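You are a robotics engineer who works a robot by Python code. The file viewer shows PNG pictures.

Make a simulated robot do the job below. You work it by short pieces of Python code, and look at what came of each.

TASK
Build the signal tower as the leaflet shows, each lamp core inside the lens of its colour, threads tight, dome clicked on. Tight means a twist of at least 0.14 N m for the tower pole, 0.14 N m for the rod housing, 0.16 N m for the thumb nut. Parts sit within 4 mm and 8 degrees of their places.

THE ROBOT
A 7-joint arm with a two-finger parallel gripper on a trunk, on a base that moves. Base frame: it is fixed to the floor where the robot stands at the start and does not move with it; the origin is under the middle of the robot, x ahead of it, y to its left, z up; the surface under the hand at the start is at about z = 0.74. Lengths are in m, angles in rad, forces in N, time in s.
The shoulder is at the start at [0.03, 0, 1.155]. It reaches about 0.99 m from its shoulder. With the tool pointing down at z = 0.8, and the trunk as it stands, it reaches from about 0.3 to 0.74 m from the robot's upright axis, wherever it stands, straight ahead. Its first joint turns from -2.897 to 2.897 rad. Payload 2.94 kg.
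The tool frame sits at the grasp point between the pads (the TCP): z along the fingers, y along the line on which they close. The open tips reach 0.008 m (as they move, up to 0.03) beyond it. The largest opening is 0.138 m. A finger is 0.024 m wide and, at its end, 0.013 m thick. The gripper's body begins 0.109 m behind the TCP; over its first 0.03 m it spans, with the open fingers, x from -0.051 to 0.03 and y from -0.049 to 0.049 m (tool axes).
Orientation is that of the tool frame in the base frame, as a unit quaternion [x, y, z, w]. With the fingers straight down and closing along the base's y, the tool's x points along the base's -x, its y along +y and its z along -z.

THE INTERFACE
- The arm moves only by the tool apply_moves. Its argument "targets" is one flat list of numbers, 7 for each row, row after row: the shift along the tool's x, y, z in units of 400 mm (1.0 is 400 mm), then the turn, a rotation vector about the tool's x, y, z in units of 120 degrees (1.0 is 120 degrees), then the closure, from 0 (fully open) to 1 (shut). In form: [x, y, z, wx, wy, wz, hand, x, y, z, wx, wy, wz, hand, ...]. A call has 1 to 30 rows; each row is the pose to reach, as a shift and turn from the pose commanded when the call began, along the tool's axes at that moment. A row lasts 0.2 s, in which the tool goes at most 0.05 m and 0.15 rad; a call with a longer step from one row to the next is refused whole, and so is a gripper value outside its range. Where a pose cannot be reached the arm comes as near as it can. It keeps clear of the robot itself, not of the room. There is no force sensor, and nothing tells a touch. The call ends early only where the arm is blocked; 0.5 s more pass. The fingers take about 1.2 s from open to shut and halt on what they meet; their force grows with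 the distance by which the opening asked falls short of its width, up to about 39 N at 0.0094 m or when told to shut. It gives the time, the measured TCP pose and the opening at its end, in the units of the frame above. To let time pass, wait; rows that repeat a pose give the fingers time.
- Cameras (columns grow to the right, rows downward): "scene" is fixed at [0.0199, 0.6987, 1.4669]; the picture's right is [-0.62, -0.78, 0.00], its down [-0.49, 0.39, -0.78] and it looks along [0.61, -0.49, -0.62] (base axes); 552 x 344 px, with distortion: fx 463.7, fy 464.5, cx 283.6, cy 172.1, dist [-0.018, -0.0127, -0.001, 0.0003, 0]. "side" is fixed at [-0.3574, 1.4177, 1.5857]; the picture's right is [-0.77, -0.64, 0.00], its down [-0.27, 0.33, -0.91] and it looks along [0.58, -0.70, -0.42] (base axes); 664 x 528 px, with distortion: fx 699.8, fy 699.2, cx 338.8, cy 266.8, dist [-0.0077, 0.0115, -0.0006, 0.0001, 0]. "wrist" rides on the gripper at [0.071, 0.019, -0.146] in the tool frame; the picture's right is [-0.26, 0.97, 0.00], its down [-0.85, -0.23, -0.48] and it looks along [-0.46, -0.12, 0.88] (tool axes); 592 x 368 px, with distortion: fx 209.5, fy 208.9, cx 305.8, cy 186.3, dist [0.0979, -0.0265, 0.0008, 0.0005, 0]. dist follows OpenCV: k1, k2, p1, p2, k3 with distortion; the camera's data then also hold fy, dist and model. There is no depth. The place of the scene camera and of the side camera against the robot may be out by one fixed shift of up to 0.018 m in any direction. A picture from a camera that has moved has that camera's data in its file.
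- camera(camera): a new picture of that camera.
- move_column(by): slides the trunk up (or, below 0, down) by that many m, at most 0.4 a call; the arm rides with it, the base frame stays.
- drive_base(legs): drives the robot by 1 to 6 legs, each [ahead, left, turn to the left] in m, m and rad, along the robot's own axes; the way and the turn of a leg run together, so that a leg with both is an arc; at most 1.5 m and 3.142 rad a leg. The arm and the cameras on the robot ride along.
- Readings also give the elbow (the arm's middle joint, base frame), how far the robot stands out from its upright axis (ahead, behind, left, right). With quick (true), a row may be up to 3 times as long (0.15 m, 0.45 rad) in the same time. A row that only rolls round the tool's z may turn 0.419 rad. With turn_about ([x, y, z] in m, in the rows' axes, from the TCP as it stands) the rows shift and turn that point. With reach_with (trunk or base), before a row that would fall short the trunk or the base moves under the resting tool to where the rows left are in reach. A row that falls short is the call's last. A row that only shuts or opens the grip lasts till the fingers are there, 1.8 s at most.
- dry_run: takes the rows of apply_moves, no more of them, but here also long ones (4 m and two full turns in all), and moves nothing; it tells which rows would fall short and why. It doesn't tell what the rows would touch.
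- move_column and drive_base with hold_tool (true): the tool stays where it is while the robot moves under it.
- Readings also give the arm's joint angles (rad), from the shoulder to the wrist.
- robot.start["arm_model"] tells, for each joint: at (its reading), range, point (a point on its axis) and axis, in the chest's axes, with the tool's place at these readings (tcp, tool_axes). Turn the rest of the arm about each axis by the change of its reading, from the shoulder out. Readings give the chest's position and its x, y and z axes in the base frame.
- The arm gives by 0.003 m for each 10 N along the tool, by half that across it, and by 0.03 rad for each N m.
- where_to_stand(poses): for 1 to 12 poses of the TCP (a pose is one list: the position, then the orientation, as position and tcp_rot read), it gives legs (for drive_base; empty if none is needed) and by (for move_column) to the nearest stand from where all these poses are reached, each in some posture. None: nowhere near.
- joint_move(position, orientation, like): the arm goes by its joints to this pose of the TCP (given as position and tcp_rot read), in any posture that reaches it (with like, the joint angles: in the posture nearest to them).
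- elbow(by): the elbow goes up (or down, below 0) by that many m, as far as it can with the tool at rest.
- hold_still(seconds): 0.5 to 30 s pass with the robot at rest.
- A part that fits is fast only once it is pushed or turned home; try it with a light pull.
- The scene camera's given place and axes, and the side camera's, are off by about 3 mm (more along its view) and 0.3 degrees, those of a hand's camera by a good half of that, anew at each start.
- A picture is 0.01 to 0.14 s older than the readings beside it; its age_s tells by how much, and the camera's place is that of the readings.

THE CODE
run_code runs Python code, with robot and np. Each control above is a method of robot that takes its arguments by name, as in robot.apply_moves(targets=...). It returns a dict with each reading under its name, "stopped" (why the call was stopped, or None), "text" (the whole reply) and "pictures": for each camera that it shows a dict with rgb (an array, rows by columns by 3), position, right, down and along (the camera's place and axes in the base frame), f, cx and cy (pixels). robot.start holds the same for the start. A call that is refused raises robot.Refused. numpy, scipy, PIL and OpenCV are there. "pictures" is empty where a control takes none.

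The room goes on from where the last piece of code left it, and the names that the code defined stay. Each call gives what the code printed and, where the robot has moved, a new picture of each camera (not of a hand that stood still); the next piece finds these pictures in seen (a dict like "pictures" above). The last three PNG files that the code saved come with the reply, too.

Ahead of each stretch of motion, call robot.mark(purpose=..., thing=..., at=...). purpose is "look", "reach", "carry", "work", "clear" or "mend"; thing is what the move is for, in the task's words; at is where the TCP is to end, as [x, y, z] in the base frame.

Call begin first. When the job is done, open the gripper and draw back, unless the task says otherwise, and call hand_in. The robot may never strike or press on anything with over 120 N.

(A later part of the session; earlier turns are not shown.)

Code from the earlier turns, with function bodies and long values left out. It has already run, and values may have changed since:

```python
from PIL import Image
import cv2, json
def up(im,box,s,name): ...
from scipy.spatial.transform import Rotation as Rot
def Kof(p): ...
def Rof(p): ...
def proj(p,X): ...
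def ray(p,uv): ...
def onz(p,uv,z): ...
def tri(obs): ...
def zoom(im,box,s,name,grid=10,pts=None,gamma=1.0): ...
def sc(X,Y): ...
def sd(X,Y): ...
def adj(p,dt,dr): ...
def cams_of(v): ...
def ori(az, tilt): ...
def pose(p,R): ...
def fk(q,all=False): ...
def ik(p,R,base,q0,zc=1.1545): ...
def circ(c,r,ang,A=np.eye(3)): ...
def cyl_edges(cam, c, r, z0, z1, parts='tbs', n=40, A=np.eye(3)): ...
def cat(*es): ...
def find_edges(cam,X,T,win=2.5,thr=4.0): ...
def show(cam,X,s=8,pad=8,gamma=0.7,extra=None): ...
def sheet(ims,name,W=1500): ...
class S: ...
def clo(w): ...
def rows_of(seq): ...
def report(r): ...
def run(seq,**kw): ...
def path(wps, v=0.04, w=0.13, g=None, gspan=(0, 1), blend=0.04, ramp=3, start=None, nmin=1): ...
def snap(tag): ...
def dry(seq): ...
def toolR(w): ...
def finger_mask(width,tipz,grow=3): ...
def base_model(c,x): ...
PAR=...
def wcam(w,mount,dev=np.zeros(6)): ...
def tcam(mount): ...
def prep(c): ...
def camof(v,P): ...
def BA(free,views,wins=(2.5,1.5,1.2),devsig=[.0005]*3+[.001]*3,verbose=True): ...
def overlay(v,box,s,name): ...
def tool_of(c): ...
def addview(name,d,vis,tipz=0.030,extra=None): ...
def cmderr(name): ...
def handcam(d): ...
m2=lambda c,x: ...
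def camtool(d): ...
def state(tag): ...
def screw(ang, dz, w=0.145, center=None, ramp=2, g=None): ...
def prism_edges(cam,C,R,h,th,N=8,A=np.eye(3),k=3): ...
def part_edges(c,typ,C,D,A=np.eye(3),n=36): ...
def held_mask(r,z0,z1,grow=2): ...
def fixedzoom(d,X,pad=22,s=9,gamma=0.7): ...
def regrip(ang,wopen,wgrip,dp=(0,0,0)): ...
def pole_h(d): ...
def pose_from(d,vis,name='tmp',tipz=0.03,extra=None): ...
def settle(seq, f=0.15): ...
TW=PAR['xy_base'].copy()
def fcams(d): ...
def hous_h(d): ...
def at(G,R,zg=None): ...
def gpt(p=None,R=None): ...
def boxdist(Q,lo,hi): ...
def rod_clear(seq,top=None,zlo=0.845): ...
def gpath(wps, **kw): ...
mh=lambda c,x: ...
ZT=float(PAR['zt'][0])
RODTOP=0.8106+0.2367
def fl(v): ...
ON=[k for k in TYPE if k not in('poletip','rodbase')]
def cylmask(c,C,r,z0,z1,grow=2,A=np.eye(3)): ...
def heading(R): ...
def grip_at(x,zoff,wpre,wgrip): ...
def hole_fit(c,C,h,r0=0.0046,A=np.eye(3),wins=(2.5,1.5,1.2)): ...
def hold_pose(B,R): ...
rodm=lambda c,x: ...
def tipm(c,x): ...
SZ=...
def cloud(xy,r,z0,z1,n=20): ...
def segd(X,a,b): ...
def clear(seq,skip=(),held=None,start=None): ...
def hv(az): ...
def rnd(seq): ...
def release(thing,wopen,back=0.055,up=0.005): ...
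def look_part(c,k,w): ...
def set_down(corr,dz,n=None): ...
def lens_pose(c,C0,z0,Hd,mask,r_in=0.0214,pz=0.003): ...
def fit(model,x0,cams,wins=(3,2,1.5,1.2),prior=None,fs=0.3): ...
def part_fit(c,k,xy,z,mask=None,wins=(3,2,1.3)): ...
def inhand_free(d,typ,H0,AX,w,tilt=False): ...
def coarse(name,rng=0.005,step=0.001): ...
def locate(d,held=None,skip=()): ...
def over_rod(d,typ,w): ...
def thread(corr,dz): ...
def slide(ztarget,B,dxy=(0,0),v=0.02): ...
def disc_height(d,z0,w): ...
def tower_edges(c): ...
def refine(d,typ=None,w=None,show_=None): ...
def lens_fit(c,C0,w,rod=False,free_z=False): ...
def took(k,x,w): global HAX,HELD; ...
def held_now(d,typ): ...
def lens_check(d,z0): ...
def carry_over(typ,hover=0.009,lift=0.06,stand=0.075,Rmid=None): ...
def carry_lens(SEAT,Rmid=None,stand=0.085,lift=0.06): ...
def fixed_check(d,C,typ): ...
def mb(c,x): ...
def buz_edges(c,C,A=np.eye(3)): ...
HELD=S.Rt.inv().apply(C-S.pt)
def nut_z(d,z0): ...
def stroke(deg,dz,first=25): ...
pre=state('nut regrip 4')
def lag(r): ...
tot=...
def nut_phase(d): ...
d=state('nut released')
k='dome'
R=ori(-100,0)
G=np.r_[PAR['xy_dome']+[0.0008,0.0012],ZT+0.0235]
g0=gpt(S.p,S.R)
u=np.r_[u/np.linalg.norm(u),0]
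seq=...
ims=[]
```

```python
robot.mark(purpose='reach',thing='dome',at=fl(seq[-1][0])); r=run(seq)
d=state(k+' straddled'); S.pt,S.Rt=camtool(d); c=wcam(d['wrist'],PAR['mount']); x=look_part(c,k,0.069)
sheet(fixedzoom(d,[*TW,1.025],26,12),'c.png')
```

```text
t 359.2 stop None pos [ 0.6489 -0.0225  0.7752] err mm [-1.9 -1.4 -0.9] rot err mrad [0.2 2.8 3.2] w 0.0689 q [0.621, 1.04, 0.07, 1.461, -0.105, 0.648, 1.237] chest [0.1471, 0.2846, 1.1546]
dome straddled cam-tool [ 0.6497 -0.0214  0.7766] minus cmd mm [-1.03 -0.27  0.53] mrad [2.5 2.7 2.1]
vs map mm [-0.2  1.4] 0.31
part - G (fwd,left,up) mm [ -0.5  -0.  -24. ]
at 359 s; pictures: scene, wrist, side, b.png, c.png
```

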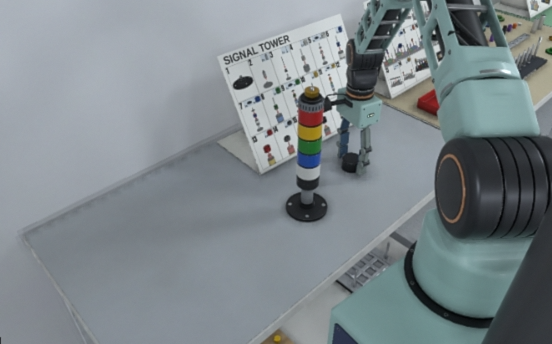

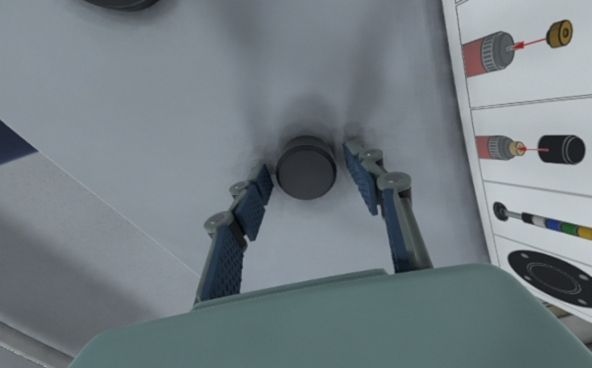

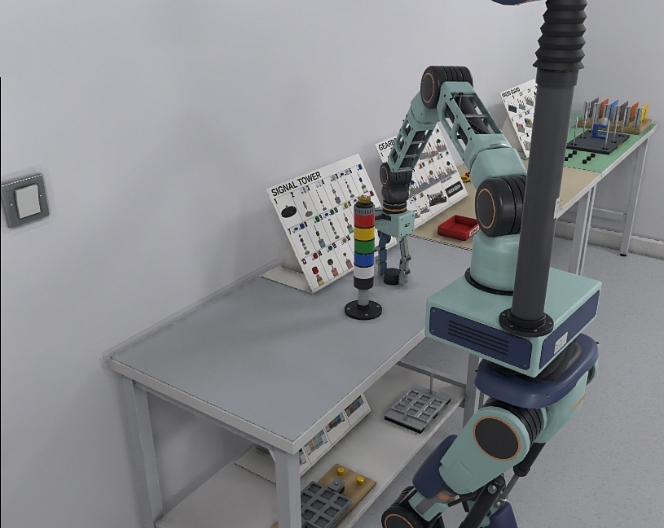

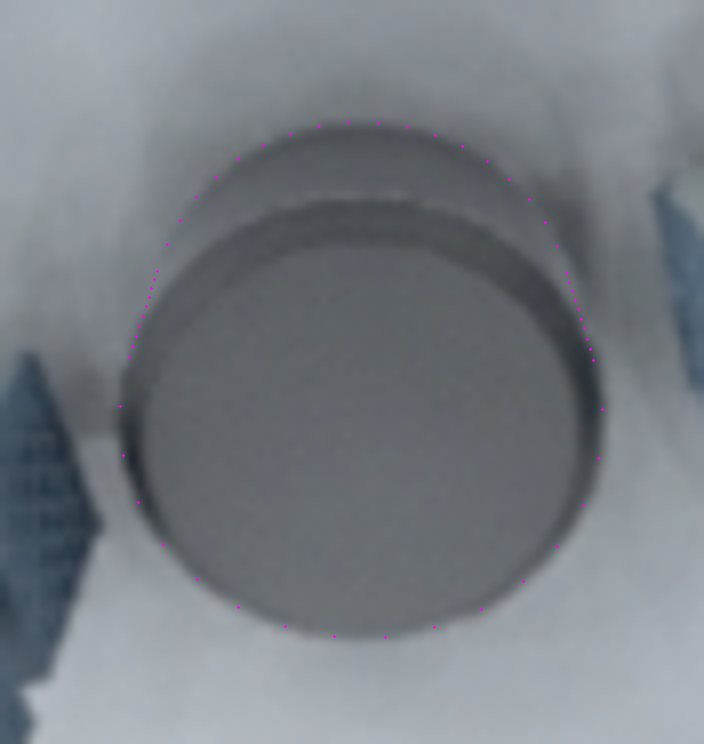

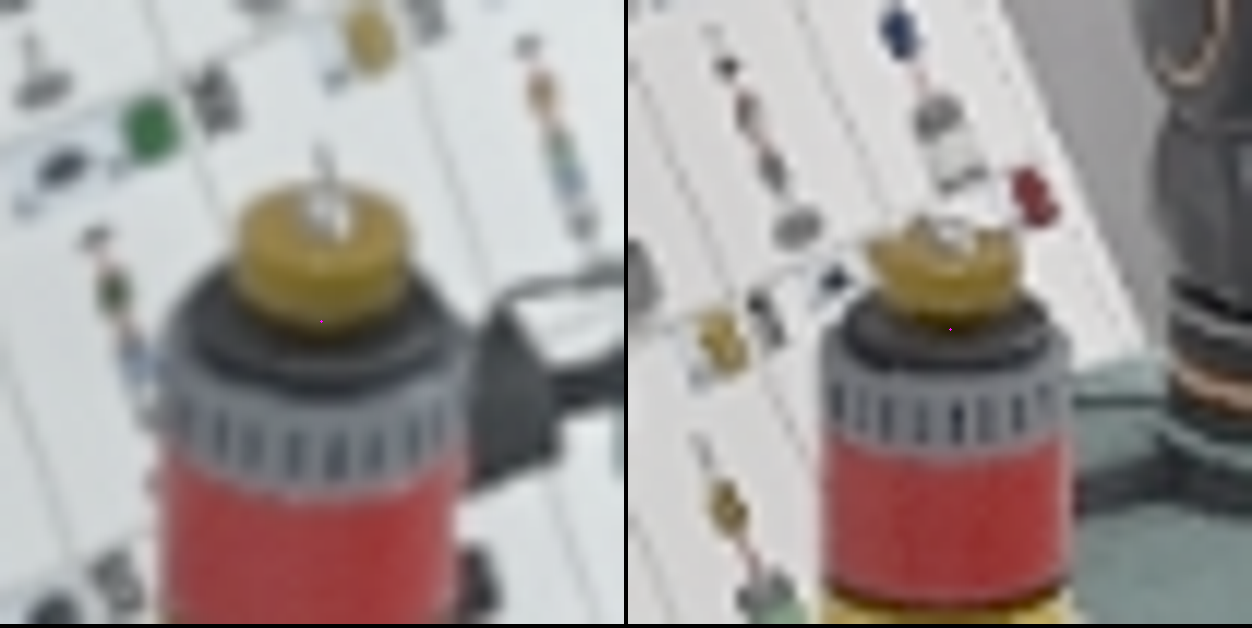

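```python
zoom(d['wrist']['rgb'],(455,5,592,185),6,'a.png',0,None,0.8)
r=run([(S.p,S.R,clo(0.040))]); d=state(k+' gripped'); S.pt,S.Rt=camtool(d); c=dict(wcam(d['wrist'],PAR['mount'])); c['mask']=finger_mask(0.05,.03,1)
def dome_edges(c,C,D,A=np.eye(3)): return cat(cyl_edges(c,C,D[0],0,D[1],'bsn',48,A),cyl_edges(c,C,D[2],0,D[3],'t',48,A))
c0=dict(wcam(S.pics[-2]['wrist'],PAR['mount'])); c0['mask']=finger_mask(0.069,.03,1)
p1=[q for q in S.pics if q['tag']=='nut gripped'][0]; c1=dict(camof('w112',PAR)); c1['mask']=finger_mask(0.027,.03,1)
xa,inf=fit(lambda c,x: dome_edges(c,np.r_[x[:2] if c is c0 else x[6:8],ZT],x[2:6]),[*x[:2],.0247,.026,.022,.030,*PAR['xy_dome']],[c0,c1],wins=(3,2,1.5,1.2),prior=[.01,.01,.001,.003,.003,.003,.002,.002]); print(xa,inf['mad'],inf['sd']); DD=xa[2:6]
xx,inf=fit(lambda c,x: dome_edges(c,np.r_[x,ZT],DD),xa[:2],[c],wins=(2,1.5,1.2)); C=np.r_[xx,ZT]
print(inf['mad'],np.round(heading(S.Rt)@(C-gpt(S.pt,S.Rt))*1e3,1)); sheet([show(c,dome_edges(c,C,DD)[0],8,12,0.6),show(c1,dome_edges(c1,np.r_[xa[6:8],ZT],DD)[0],8,12,0.6)],'b.png')
HELD=S.Rt.inv().apply(C-S.pt); HAX=S.Rt.inv().apply([0,0,1]); ON.remove(k)
```

```text
t 360.2 stop None pos [ 0.6488 -0.0223  0.7749] err mm [-2.  -1.2 -1.2] rot err mrad [0.2 2.8 3.2] w 0.0495 q [0.621, 1.04, 0.07, 1.461, -0.105, 0.648, 1.237] chest [0.1472, 0.2846, 1.1546]
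dome gripped cam-tool [ 0.6496 -0.0212  0.7763] minus cmd mm [-1.14 -0.07  0.23] mrad [2.5 2.7 2. ]
[ 0.6497 -0.021   0.0249  0.0283  0.0219  0.0308  0.6504 -0.0225] 0.143084369139305 [0.0001 0.0001 0.0001 0.0002 0.0001 0.0002 0.0001 0.0001]
0.14260456525321652 [ -0.   -0.1 -23.7]
at 360 s; pictures: scene, wrist, side, a.png, b.png
```

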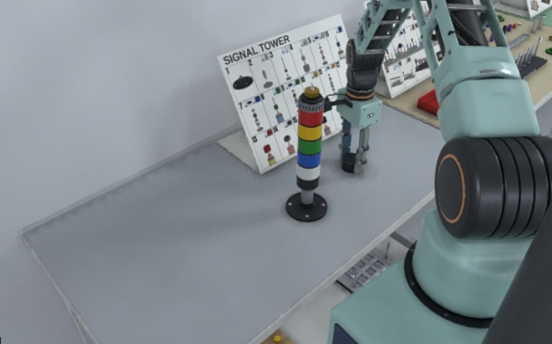

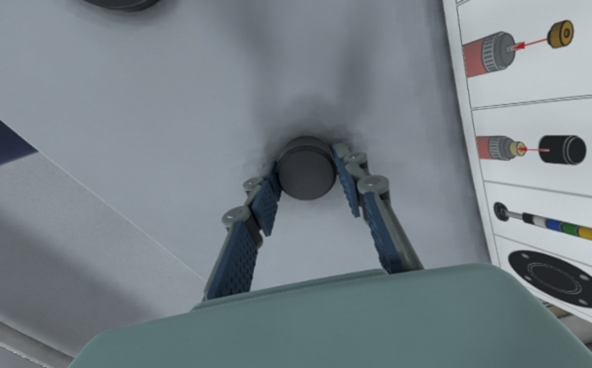

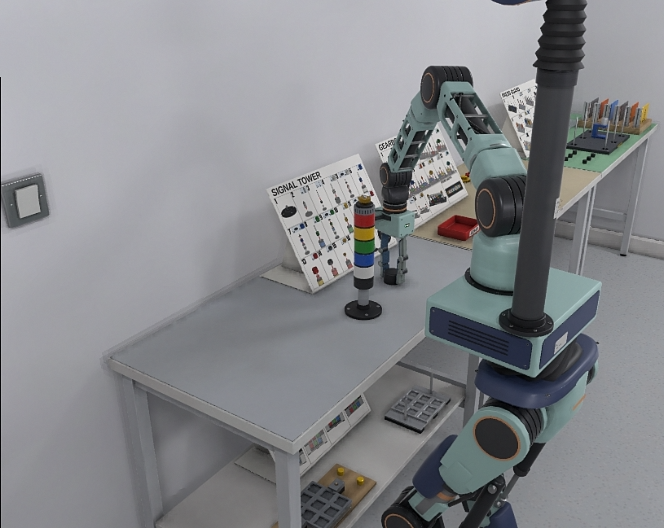

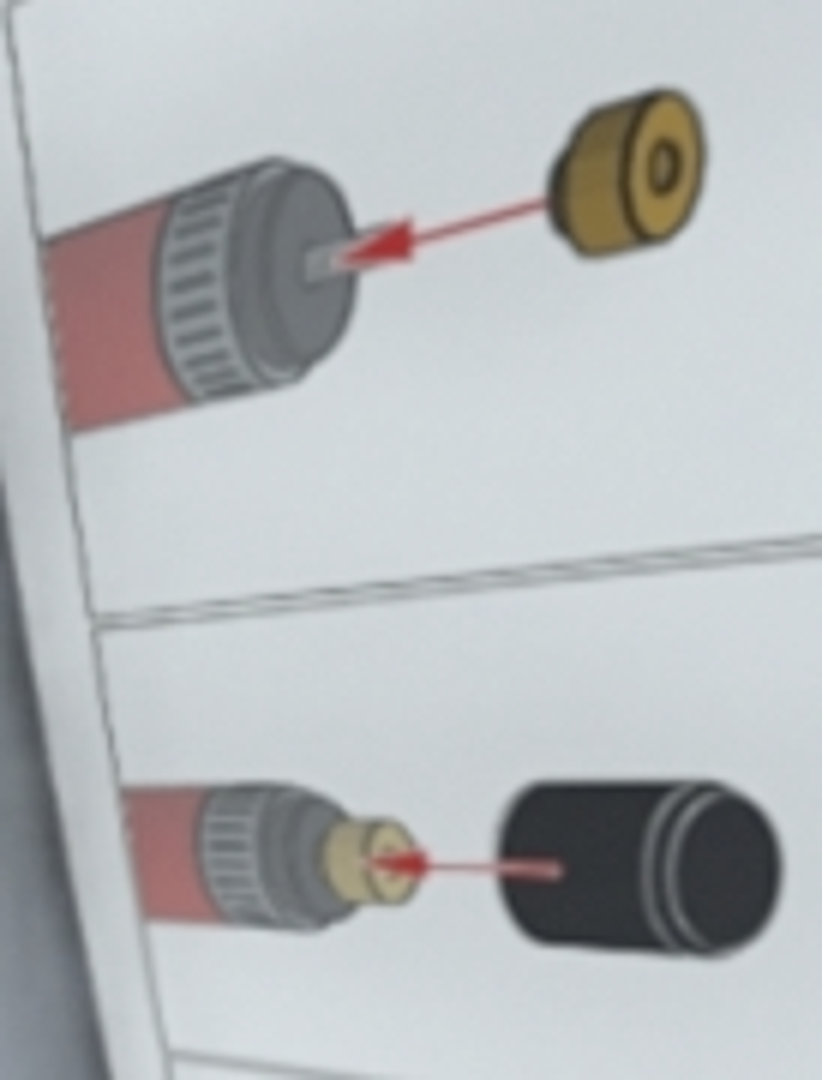

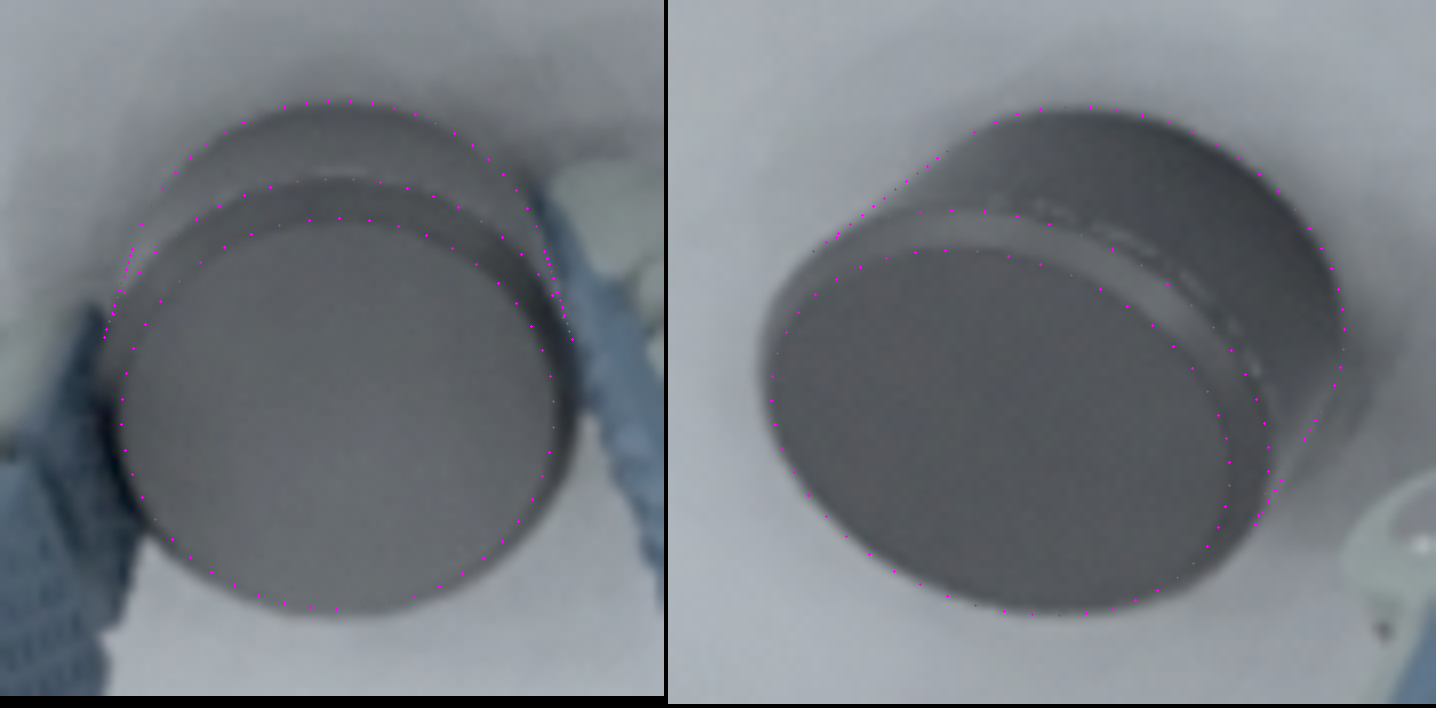

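```python
SZ['dome']=(0.025,0.031); RT=ori(-48.6,0); off=np.array([0.0002,0.0010,0]); seq=carry_lens(1.027,Rmid=ori(-56,0),stand=0.09); dry(seq)
robot.mark(purpose='carry',thing='dome',at=fl(hold_pose([*TW,1.022],RT)))
r=run(seq); d=state('dome hover'); c,B,C=held_now(d,'dome')
def dome_now(d,B):
    t=handcam(d); t['mask']=finger_mask(0.05,.03,1); A0=np.array([np.cross([0,1,0],HAX),[0,1,0],HAX]).T
    x,inf=fit(lambda c,x: dome_edges(c,HELD+A0@x[:3],DD,A0@Rot.from_rotvec([0,x[3],0]).as_matrix()),[0,0,0,0],[t],wins=(2,1.5,1.2),prior=[.01,.01,.01,.2]); print('in hand',np.round(x*1e3,2),round(inf['mad'],2))
    for kk in fcams(d):
        Hs=np.array(kk['right']); mm=lambda c,x: cat(cyl_edges(c,np.r_[TW,x[1]]+x[0]*Hs,DD[0],0,DD[1],'b',60),cyl_edges(c,np.r_[TW,x[1]]+x[0]*Hs,DD[2],0,DD[3],'f',40))
        xx,inf=fit(mm,[0,B[2]],[kk],wins=(2,1.5,1.2),prior=[.002,.004]); print('fixed: right,z',np.round(xx*1e3,1),round(inf['mad'],2))
dome_now(d,B); sheet(fixedzoom(d,[*TW,1.03],26,12),'c.png')
show(c,np.vstack([tower_edges(c)[0],dome_edges(c,B,DD)[0]]),7,10,0.7).save('a.png')
```

```text
rows 12 clear mm: [('rod', 'held', np.float64(16.0), 12.0), ('rod', 'fing', np.float64(28.8), 10.7)]
rows 4 clear mm: [('tower', 'fing', np.float64(13.7), 4.0), ('rod', 'fing', np.float64(15.4), 2.3)]
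every row is in reach
t 363.6 stop None pos [0.6049 0.1642 1.0725] err mm [-2.1 -1.8 -0.2] rot err mrad [-2.6 -1.  -1.2] w 0.0495 q [0.593, 0.279, 0.382, 1.843, -0.124, 1.042, 0.684] chest [0.1472, 0.2846, 1.1552]
dome hover cam-tool [0.6056 0.1657 1.0736] minus cmd mm [-1.4  -0.23  0.91] mrad [-2.7  4.1 -1.7]
edges 100 median px 0.09 w119 tool [0.606  0.1658 1.0726] minus cmd mm [-0.94 -0.17 -0.14] mrad [-2.6  3.9 -1.9]
refined: n 250 med 0.25 w119 tool [0.6054 0.1651 1.0737] minus cmd mm [-1.58 -0.89  1.01] mrad [ 0.   2.7 -2.2]
bottom by grasp [  -1.5    0.1 1035. ] tilt mrad [-0.9 -0.6]
in hand [  0.01   0.23   3.   -28.08] 0.16
fixed: right,z [  -0.1 1035.7] 0.22
fixed: right,z [  -0.4 1035.3] 0.09
at 364 s; pictures: scene, wrist, side, c.png, a.png
```

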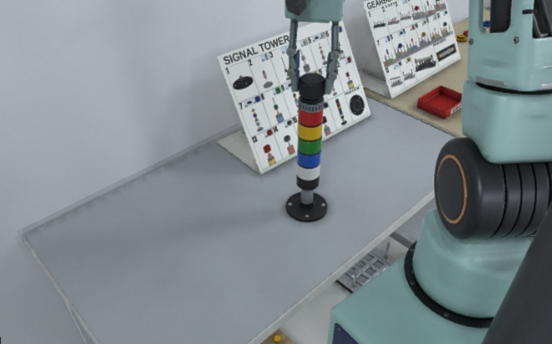

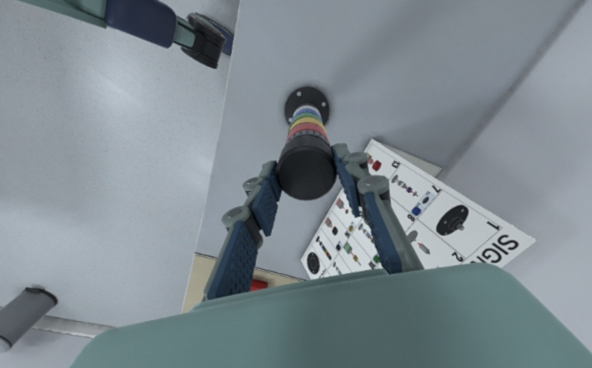

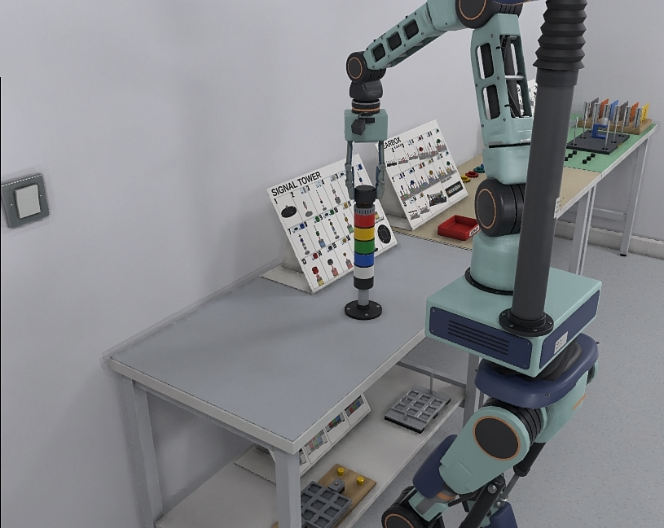

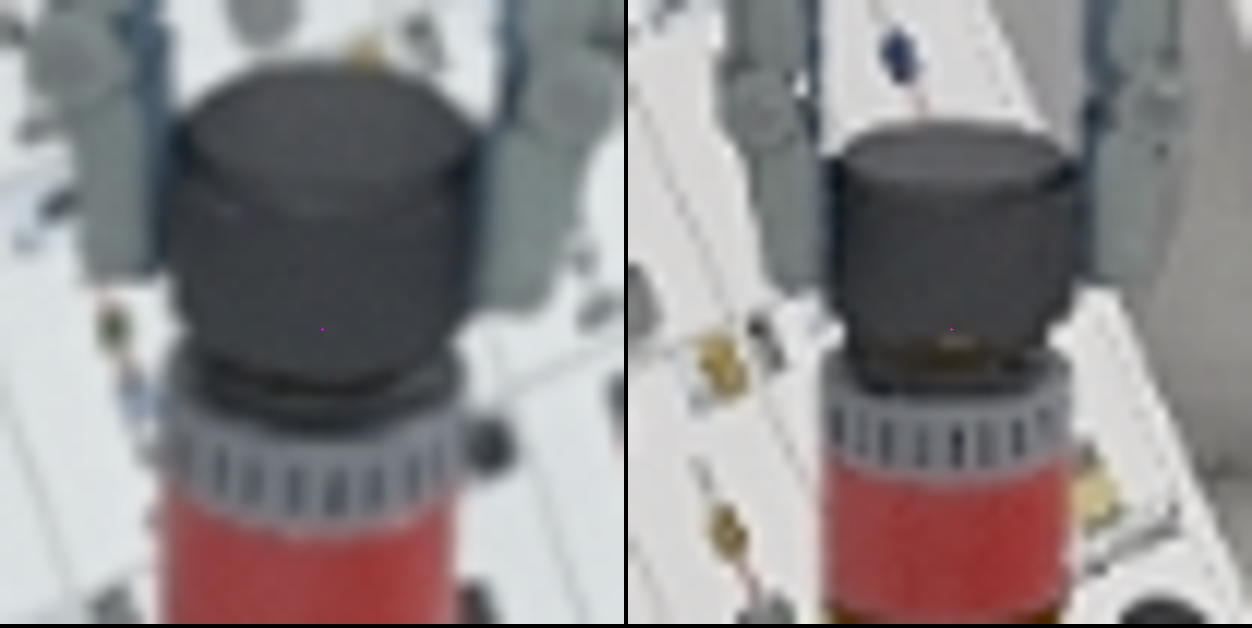

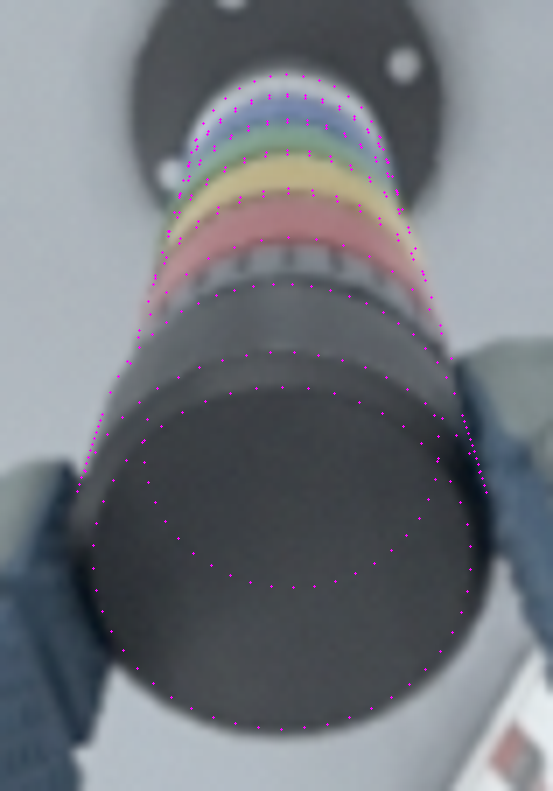

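```python
r=set_down([0.0011,0.0],-0.0125); d=state('dome on spigot'); c,B,C=held_now(d,'dome'); dome_now(d,B); sheet(fixedzoom(d,[*TW,1.03],26,12),'c.png')
sheet([zoom(p['wrist']['rgb'],(270,120,345,205),7,None,10,None,0.55) for p in S.pics[-2:]],'b.png',1700)
```

```text
t 364.6 stop None pos [0.6063 0.1639 1.061 ] err mm [-1.8 -2.1  0.8] rot err mrad [-3.6  1.6 -1.2] w 0.0495 q [0.586, 0.297, 0.377, 1.855, -0.133, 1.012, 0.691] chest [0.1465, 0.2846, 1.1554]
dome on spigot cam-tool [0.6073 0.1661 1.062 ] minus cmd mm [-0.82  0.14  1.73] mrad [-3.8  2.7 -0.7]
edges 100 median px 0.11 w120 tool [0.6077 0.1655 1.0614] minus cmd mm [-0.38 -0.43  1.18] mrad [-4.2  2.5 -0.9]
refined: n 245 med 0.25 w120 tool [0.6073 0.1645 1.0625] minus cmd mm [-0.75 -1.49  2.32] mrad [-0.5  1.9 -1.1]
bottom by grasp [   0.5   -0.5 1023.8] tilt mrad [-1.7 -0.1]
in hand [ -0.51   0.26   3.5  -17.16] 0.2
fixed: right,z [  -1.1 1024.1] 0.15
fixed: right,z [  -1.1 1023.1] 0.15
at 365 s; pictures: scene, wrist, side, c.png, b.png
```

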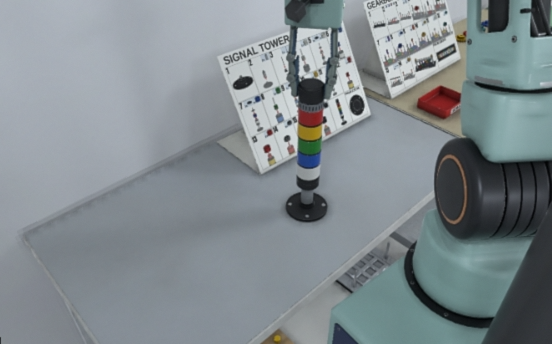

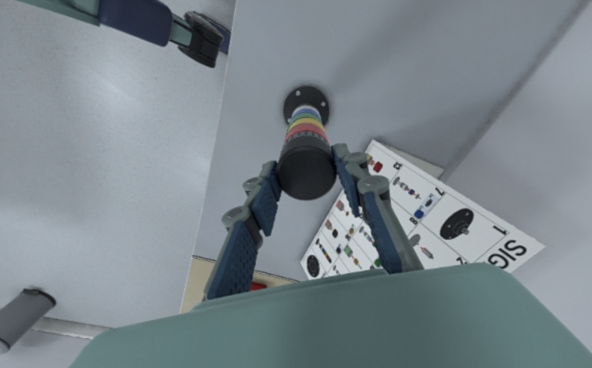

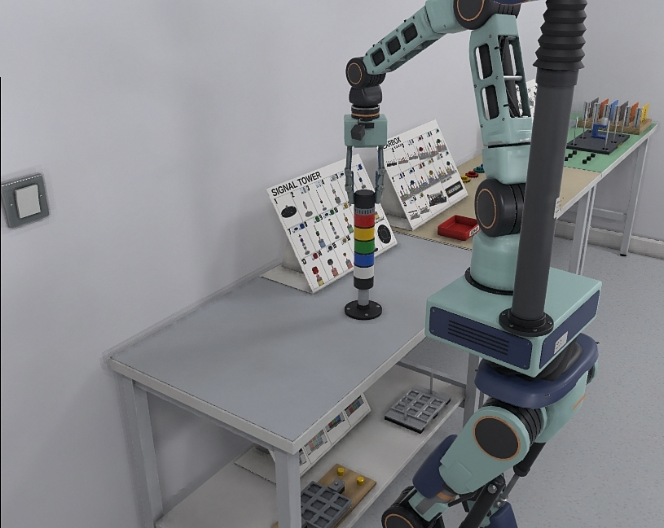

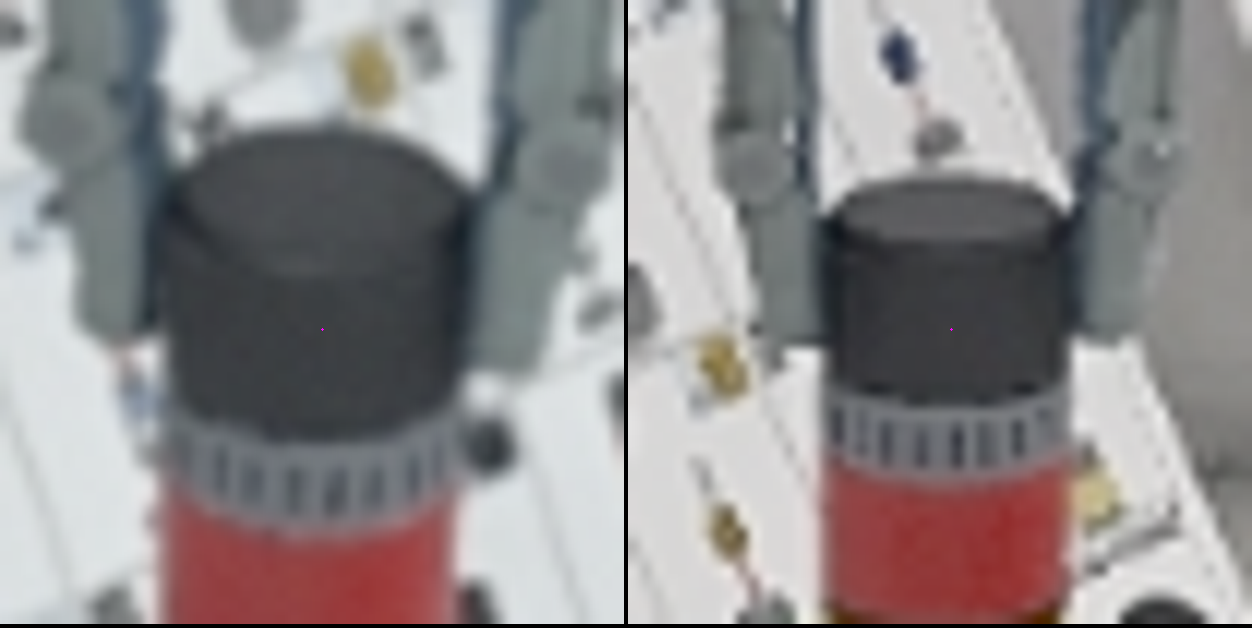

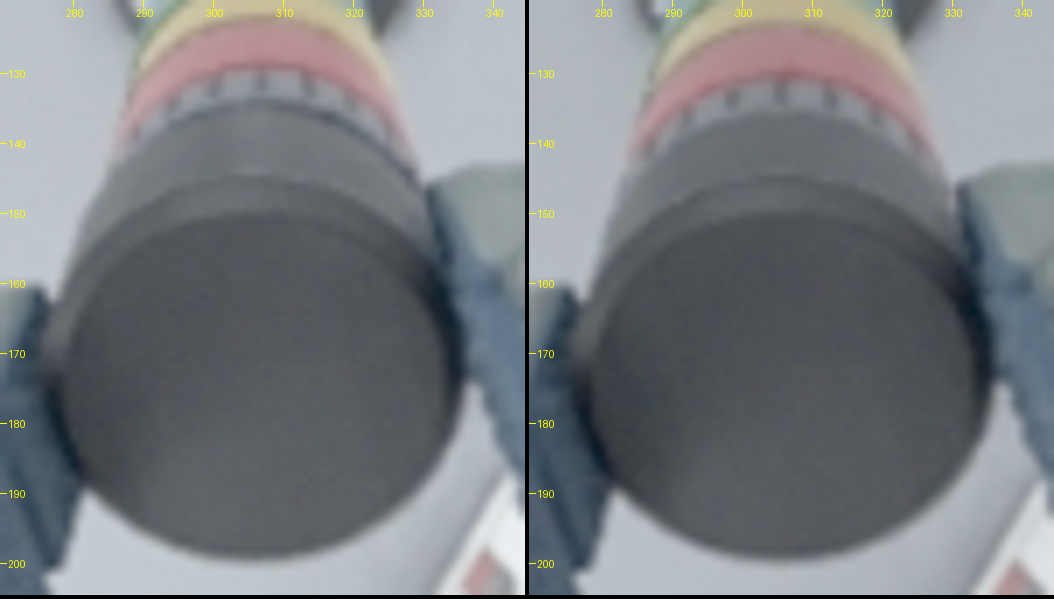

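```python
p0=S.p.copy(); robot.mark(purpose='work',thing='dome',at=fl(p0-[0,0,0.002]))
r=run([(p0-[0,0,0.009*f],S.R,S.g) for f in(0.15,0.4,0.65,0.87,1.0)]); d=state('dome pressed'); c,B,C=held_now(d,'dome'); dome_now(d,B); sheet(fixedzoom(d,[*TW,1.03],26,12),'c.png')
sheet([zoom(p['wrist']['rgb'],(270,120,345,205),7,None,10,None,0.55) for p in S.pics[-2:]],'b.png',1700)
```

```text
t 365.9 stop None pos [0.6054 0.1658 1.0608] err mm [-2.7 -0.2  9.6] rot err mrad [-5.3 -2.  -1.2] w 0.0495 q [0.625, 0.305, 0.424, 1.857, -0.154, 1.009, 0.71] chest [0.1457, 0.2852, 1.1554]
dome pressed cam-tool [0.6082 0.1646 1.0588] minus cmd mm [ 0.1  -1.38  7.6 ] mrad [-6.7  0.6 -0.5]
edges 100 median px 0.12 w121 tool [0.608  0.1649 1.0583] minus cmd mm [-0.05 -1.02  7.08] mrad [-6.5  0.7 -0.7]
refined: n 244 med 0.23 w121 tool [0.6077 0.1639 1.0593] minus cmd mm [-0.34 -2.07  8.07] mrad [-2.8  0.3 -0.9]
bottom by grasp [   0.9   -1.2 1020.6] tilt mrad [-3.3  2.2]
in hand [ -0.54   0.23   3.47 -13.38] 0.18
fixed: right,z [  -1.  1023.4] 0.21
fixed: right,z [  -0.8 1022.8] 0.09
at 366 s; pictures: scene, wrist, side, c.png, b.png
```

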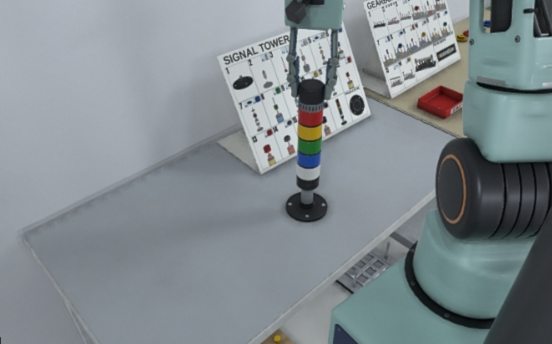

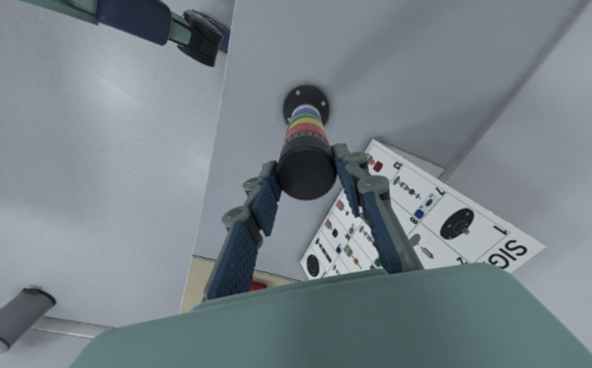

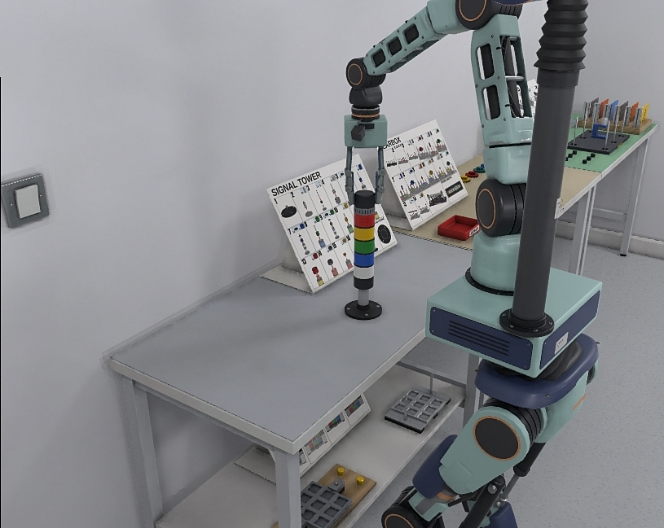

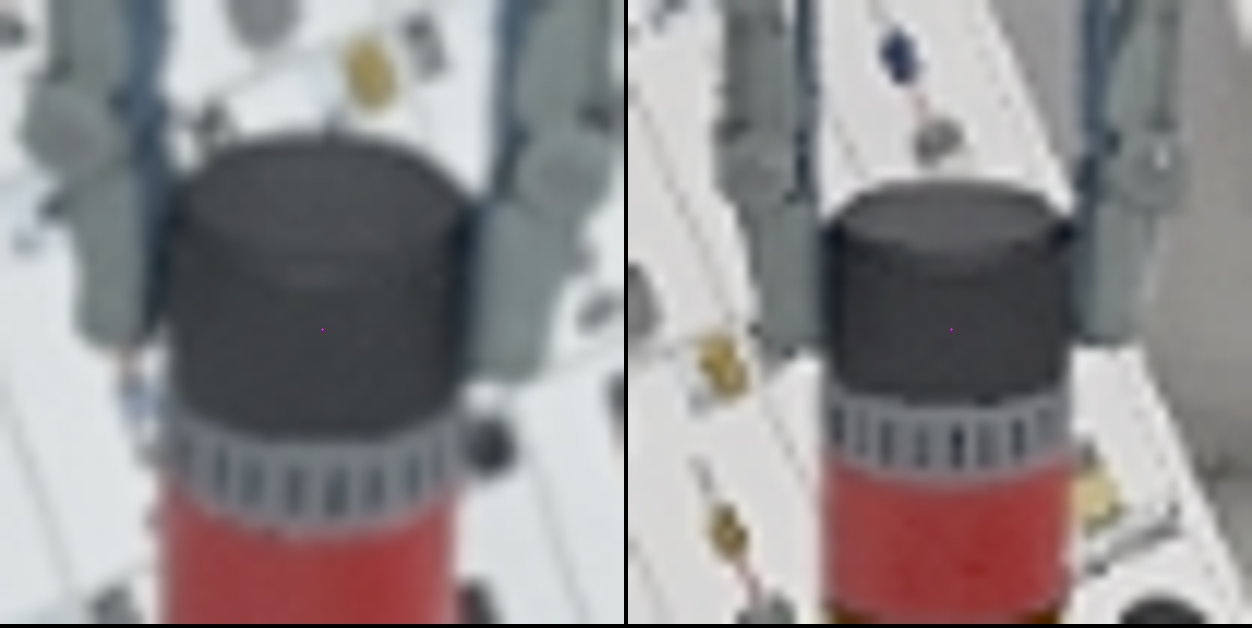

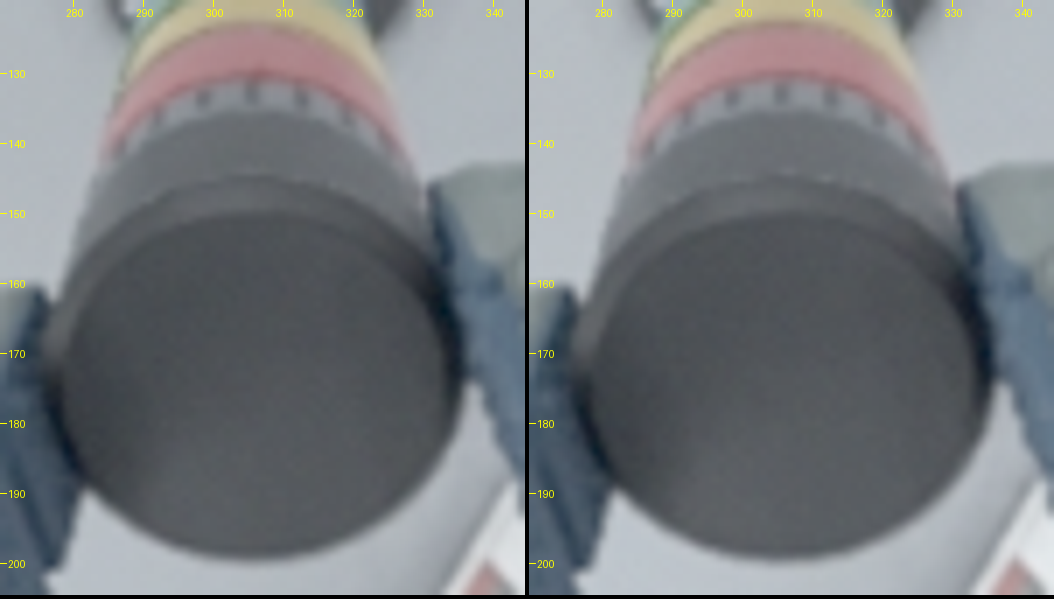

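```python
def dome_top(d,z0):
    out=[]
    for kk in fcams(d):
        Hs=np.array(kk['right'])
        def mm(c,x):
            X,T=cyl_edges(c,np.r_[TW,x[1]]+x[0]*Hs,DD[2],0,DD[3],'f',80); return X[8:-8],T[8:-8]
        xx,inf=fit(mm,[-.001,z0],[kk],wins=(2,1.5,1.2),prior=[.0007,.004]); out.append(round(xx[1],5))
    return np.array(out)
zh=dome_top(S.pics[-3],1.0353); zs=dome_top(S.pics[-2],1.0237); zp=dome_top(S.pics[-1],1.0225); print(zh,zs,zp)
neutral=S.pics[-3]['p'][2]-(zh-zp).mean(); print('neutral',neutral,S.p)
p0=S.p.copy(); dz=neutral+0.0018-p0[2]; robot.mark(purpose='work',thing='dome',at=fl(p0+[0,0,dz]))
r=run([(p0+[0,0,dz*f],S.R,S.g) for f in(0.25,0.55,0.8,0.95,1.0)]); d=state('dome pulled'); print(S.p,dome_top(d,1.023)); sheet(fixedzoom(d,[*TW,1.03],26,12),'c.png')
sheet([zoom(p['wrist']['rgb'],(270,120,345,205),7,None,10,None,0.55) for p in S.pics[-2:]],'b.png',1700)
```

```text
[1.0351 1.0353] [1.0242 1.024 ] [1.0229 1.0229]
neutral 1.0604063959877181 [0.6081 0.166  1.0512]
t 367.2 stop None pos [0.6053 0.1659 1.0609] err mm [-2.8 -0.1 -1.3] rot err mrad [-6.3  0.6 -1.2] w 0.0495 q [0.625, 0.3, 0.422, 1.861, -0.15, 1.011, 0.709] chest [0.1472, 0.283, 1.1545]
dome pulled cam-tool [0.608  0.1647 1.0589] minus cmd mm [-0.04 -1.25 -3.29] mrad [-5.8  2.2 -0.7]
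[0.6081 0.166  1.0622] [1.0228 1.0229]
at 367 s; pictures: scene, wrist, side, c.png, b.png
```

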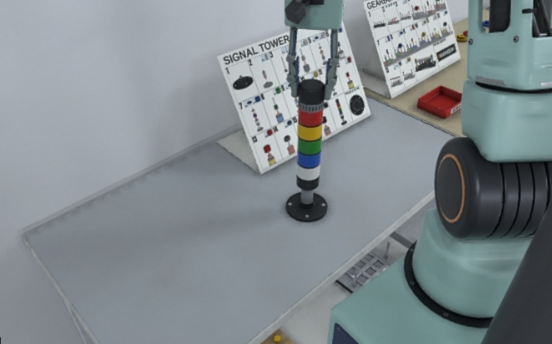

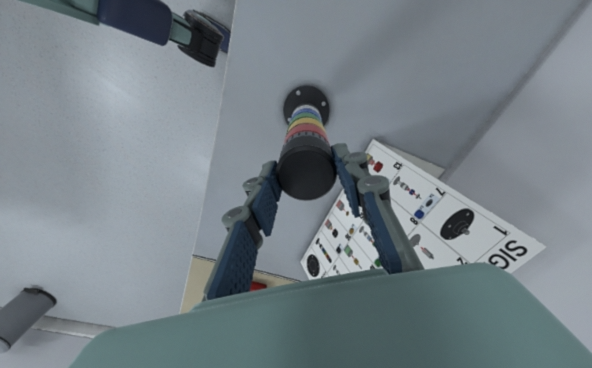

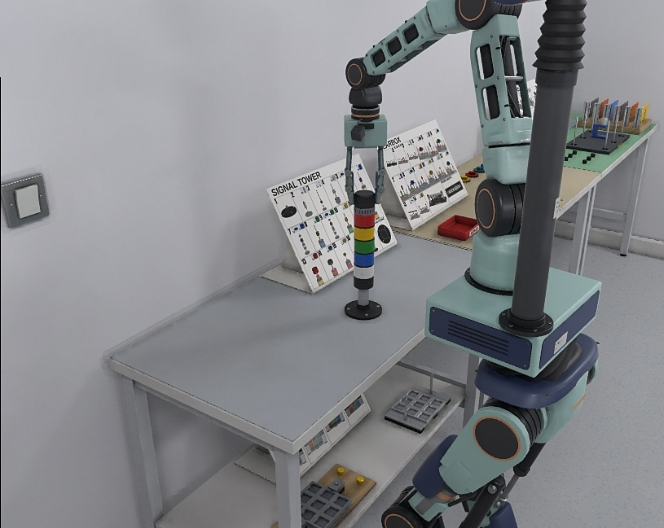

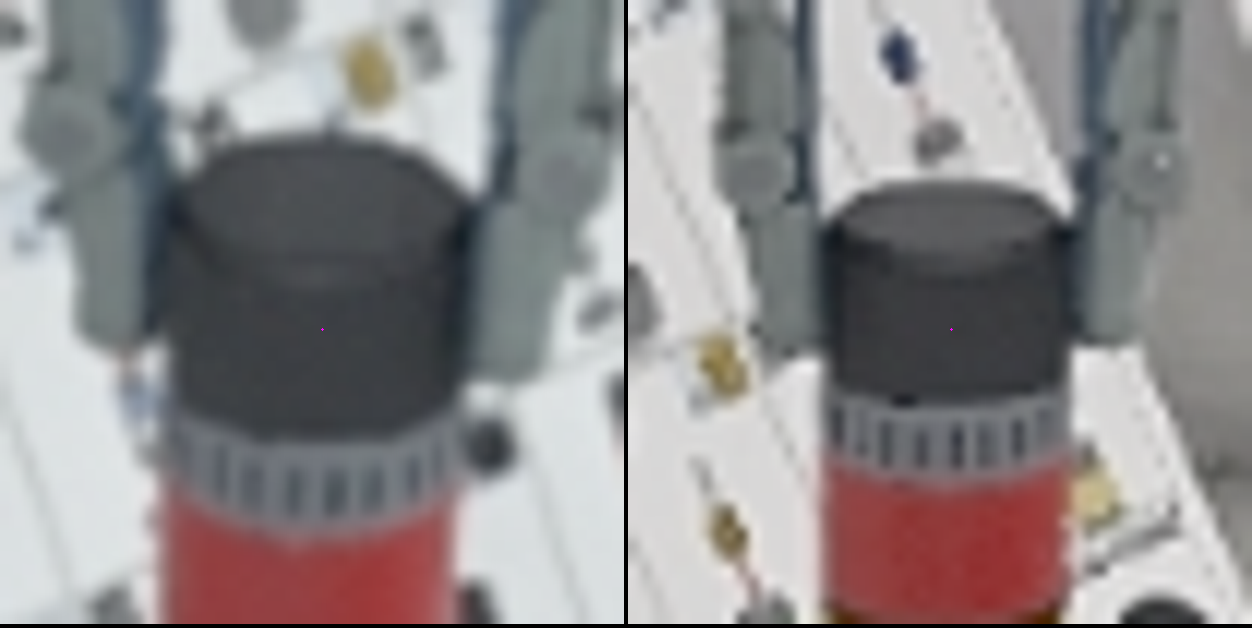

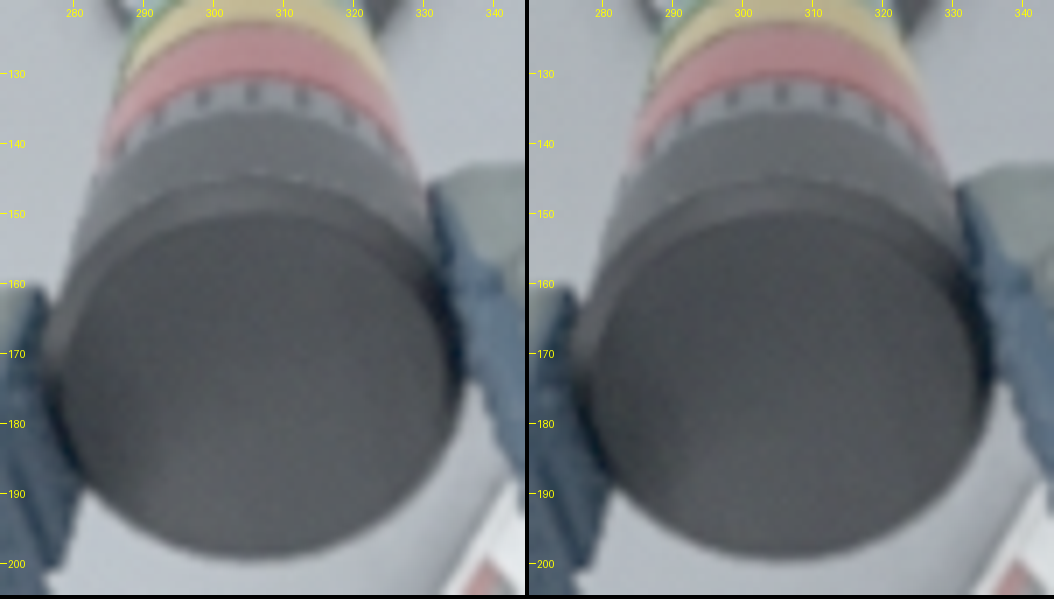

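```python
p0=S.p.copy(); r=run([(p0+[0,0,0.0014*f],S.R,S.g) for f in(0.6,1.0)]); d=state('dome pulled 2'); print(S.p,dome_top(d,1.023)); sheet(fixedzoom(d,[*TW,1.03],26,12),'c.png')
sheet([zoom(p['wrist']['rgb'],(270,120,345,205),7,None,10,None,0.55) for p in S.pics[-2:]],'b.png',1700)
```

```text
t 367.7 stop None pos [0.6067 0.1655 1.0632] err mm [-1.4 -0.5 -0.4] rot err mrad [-2.6 -1.  -1.2] w 0.0495 q [0.627, 0.298, 0.424, 1.852, -0.145, 1.021, 0.703] chest [0.1468, 0.2831, 1.1547]
dome pulled 2 cam-tool [0.6083 0.1652 1.0635] minus cmd mm [ 0.2  -0.79 -0.07] mrad [-3.4  2.5 -0.7]
[0.6081 0.166  1.0636] [1.0263 1.0261]
at 368 s; pictures: scene, wrist, side, c.png, b.png
```

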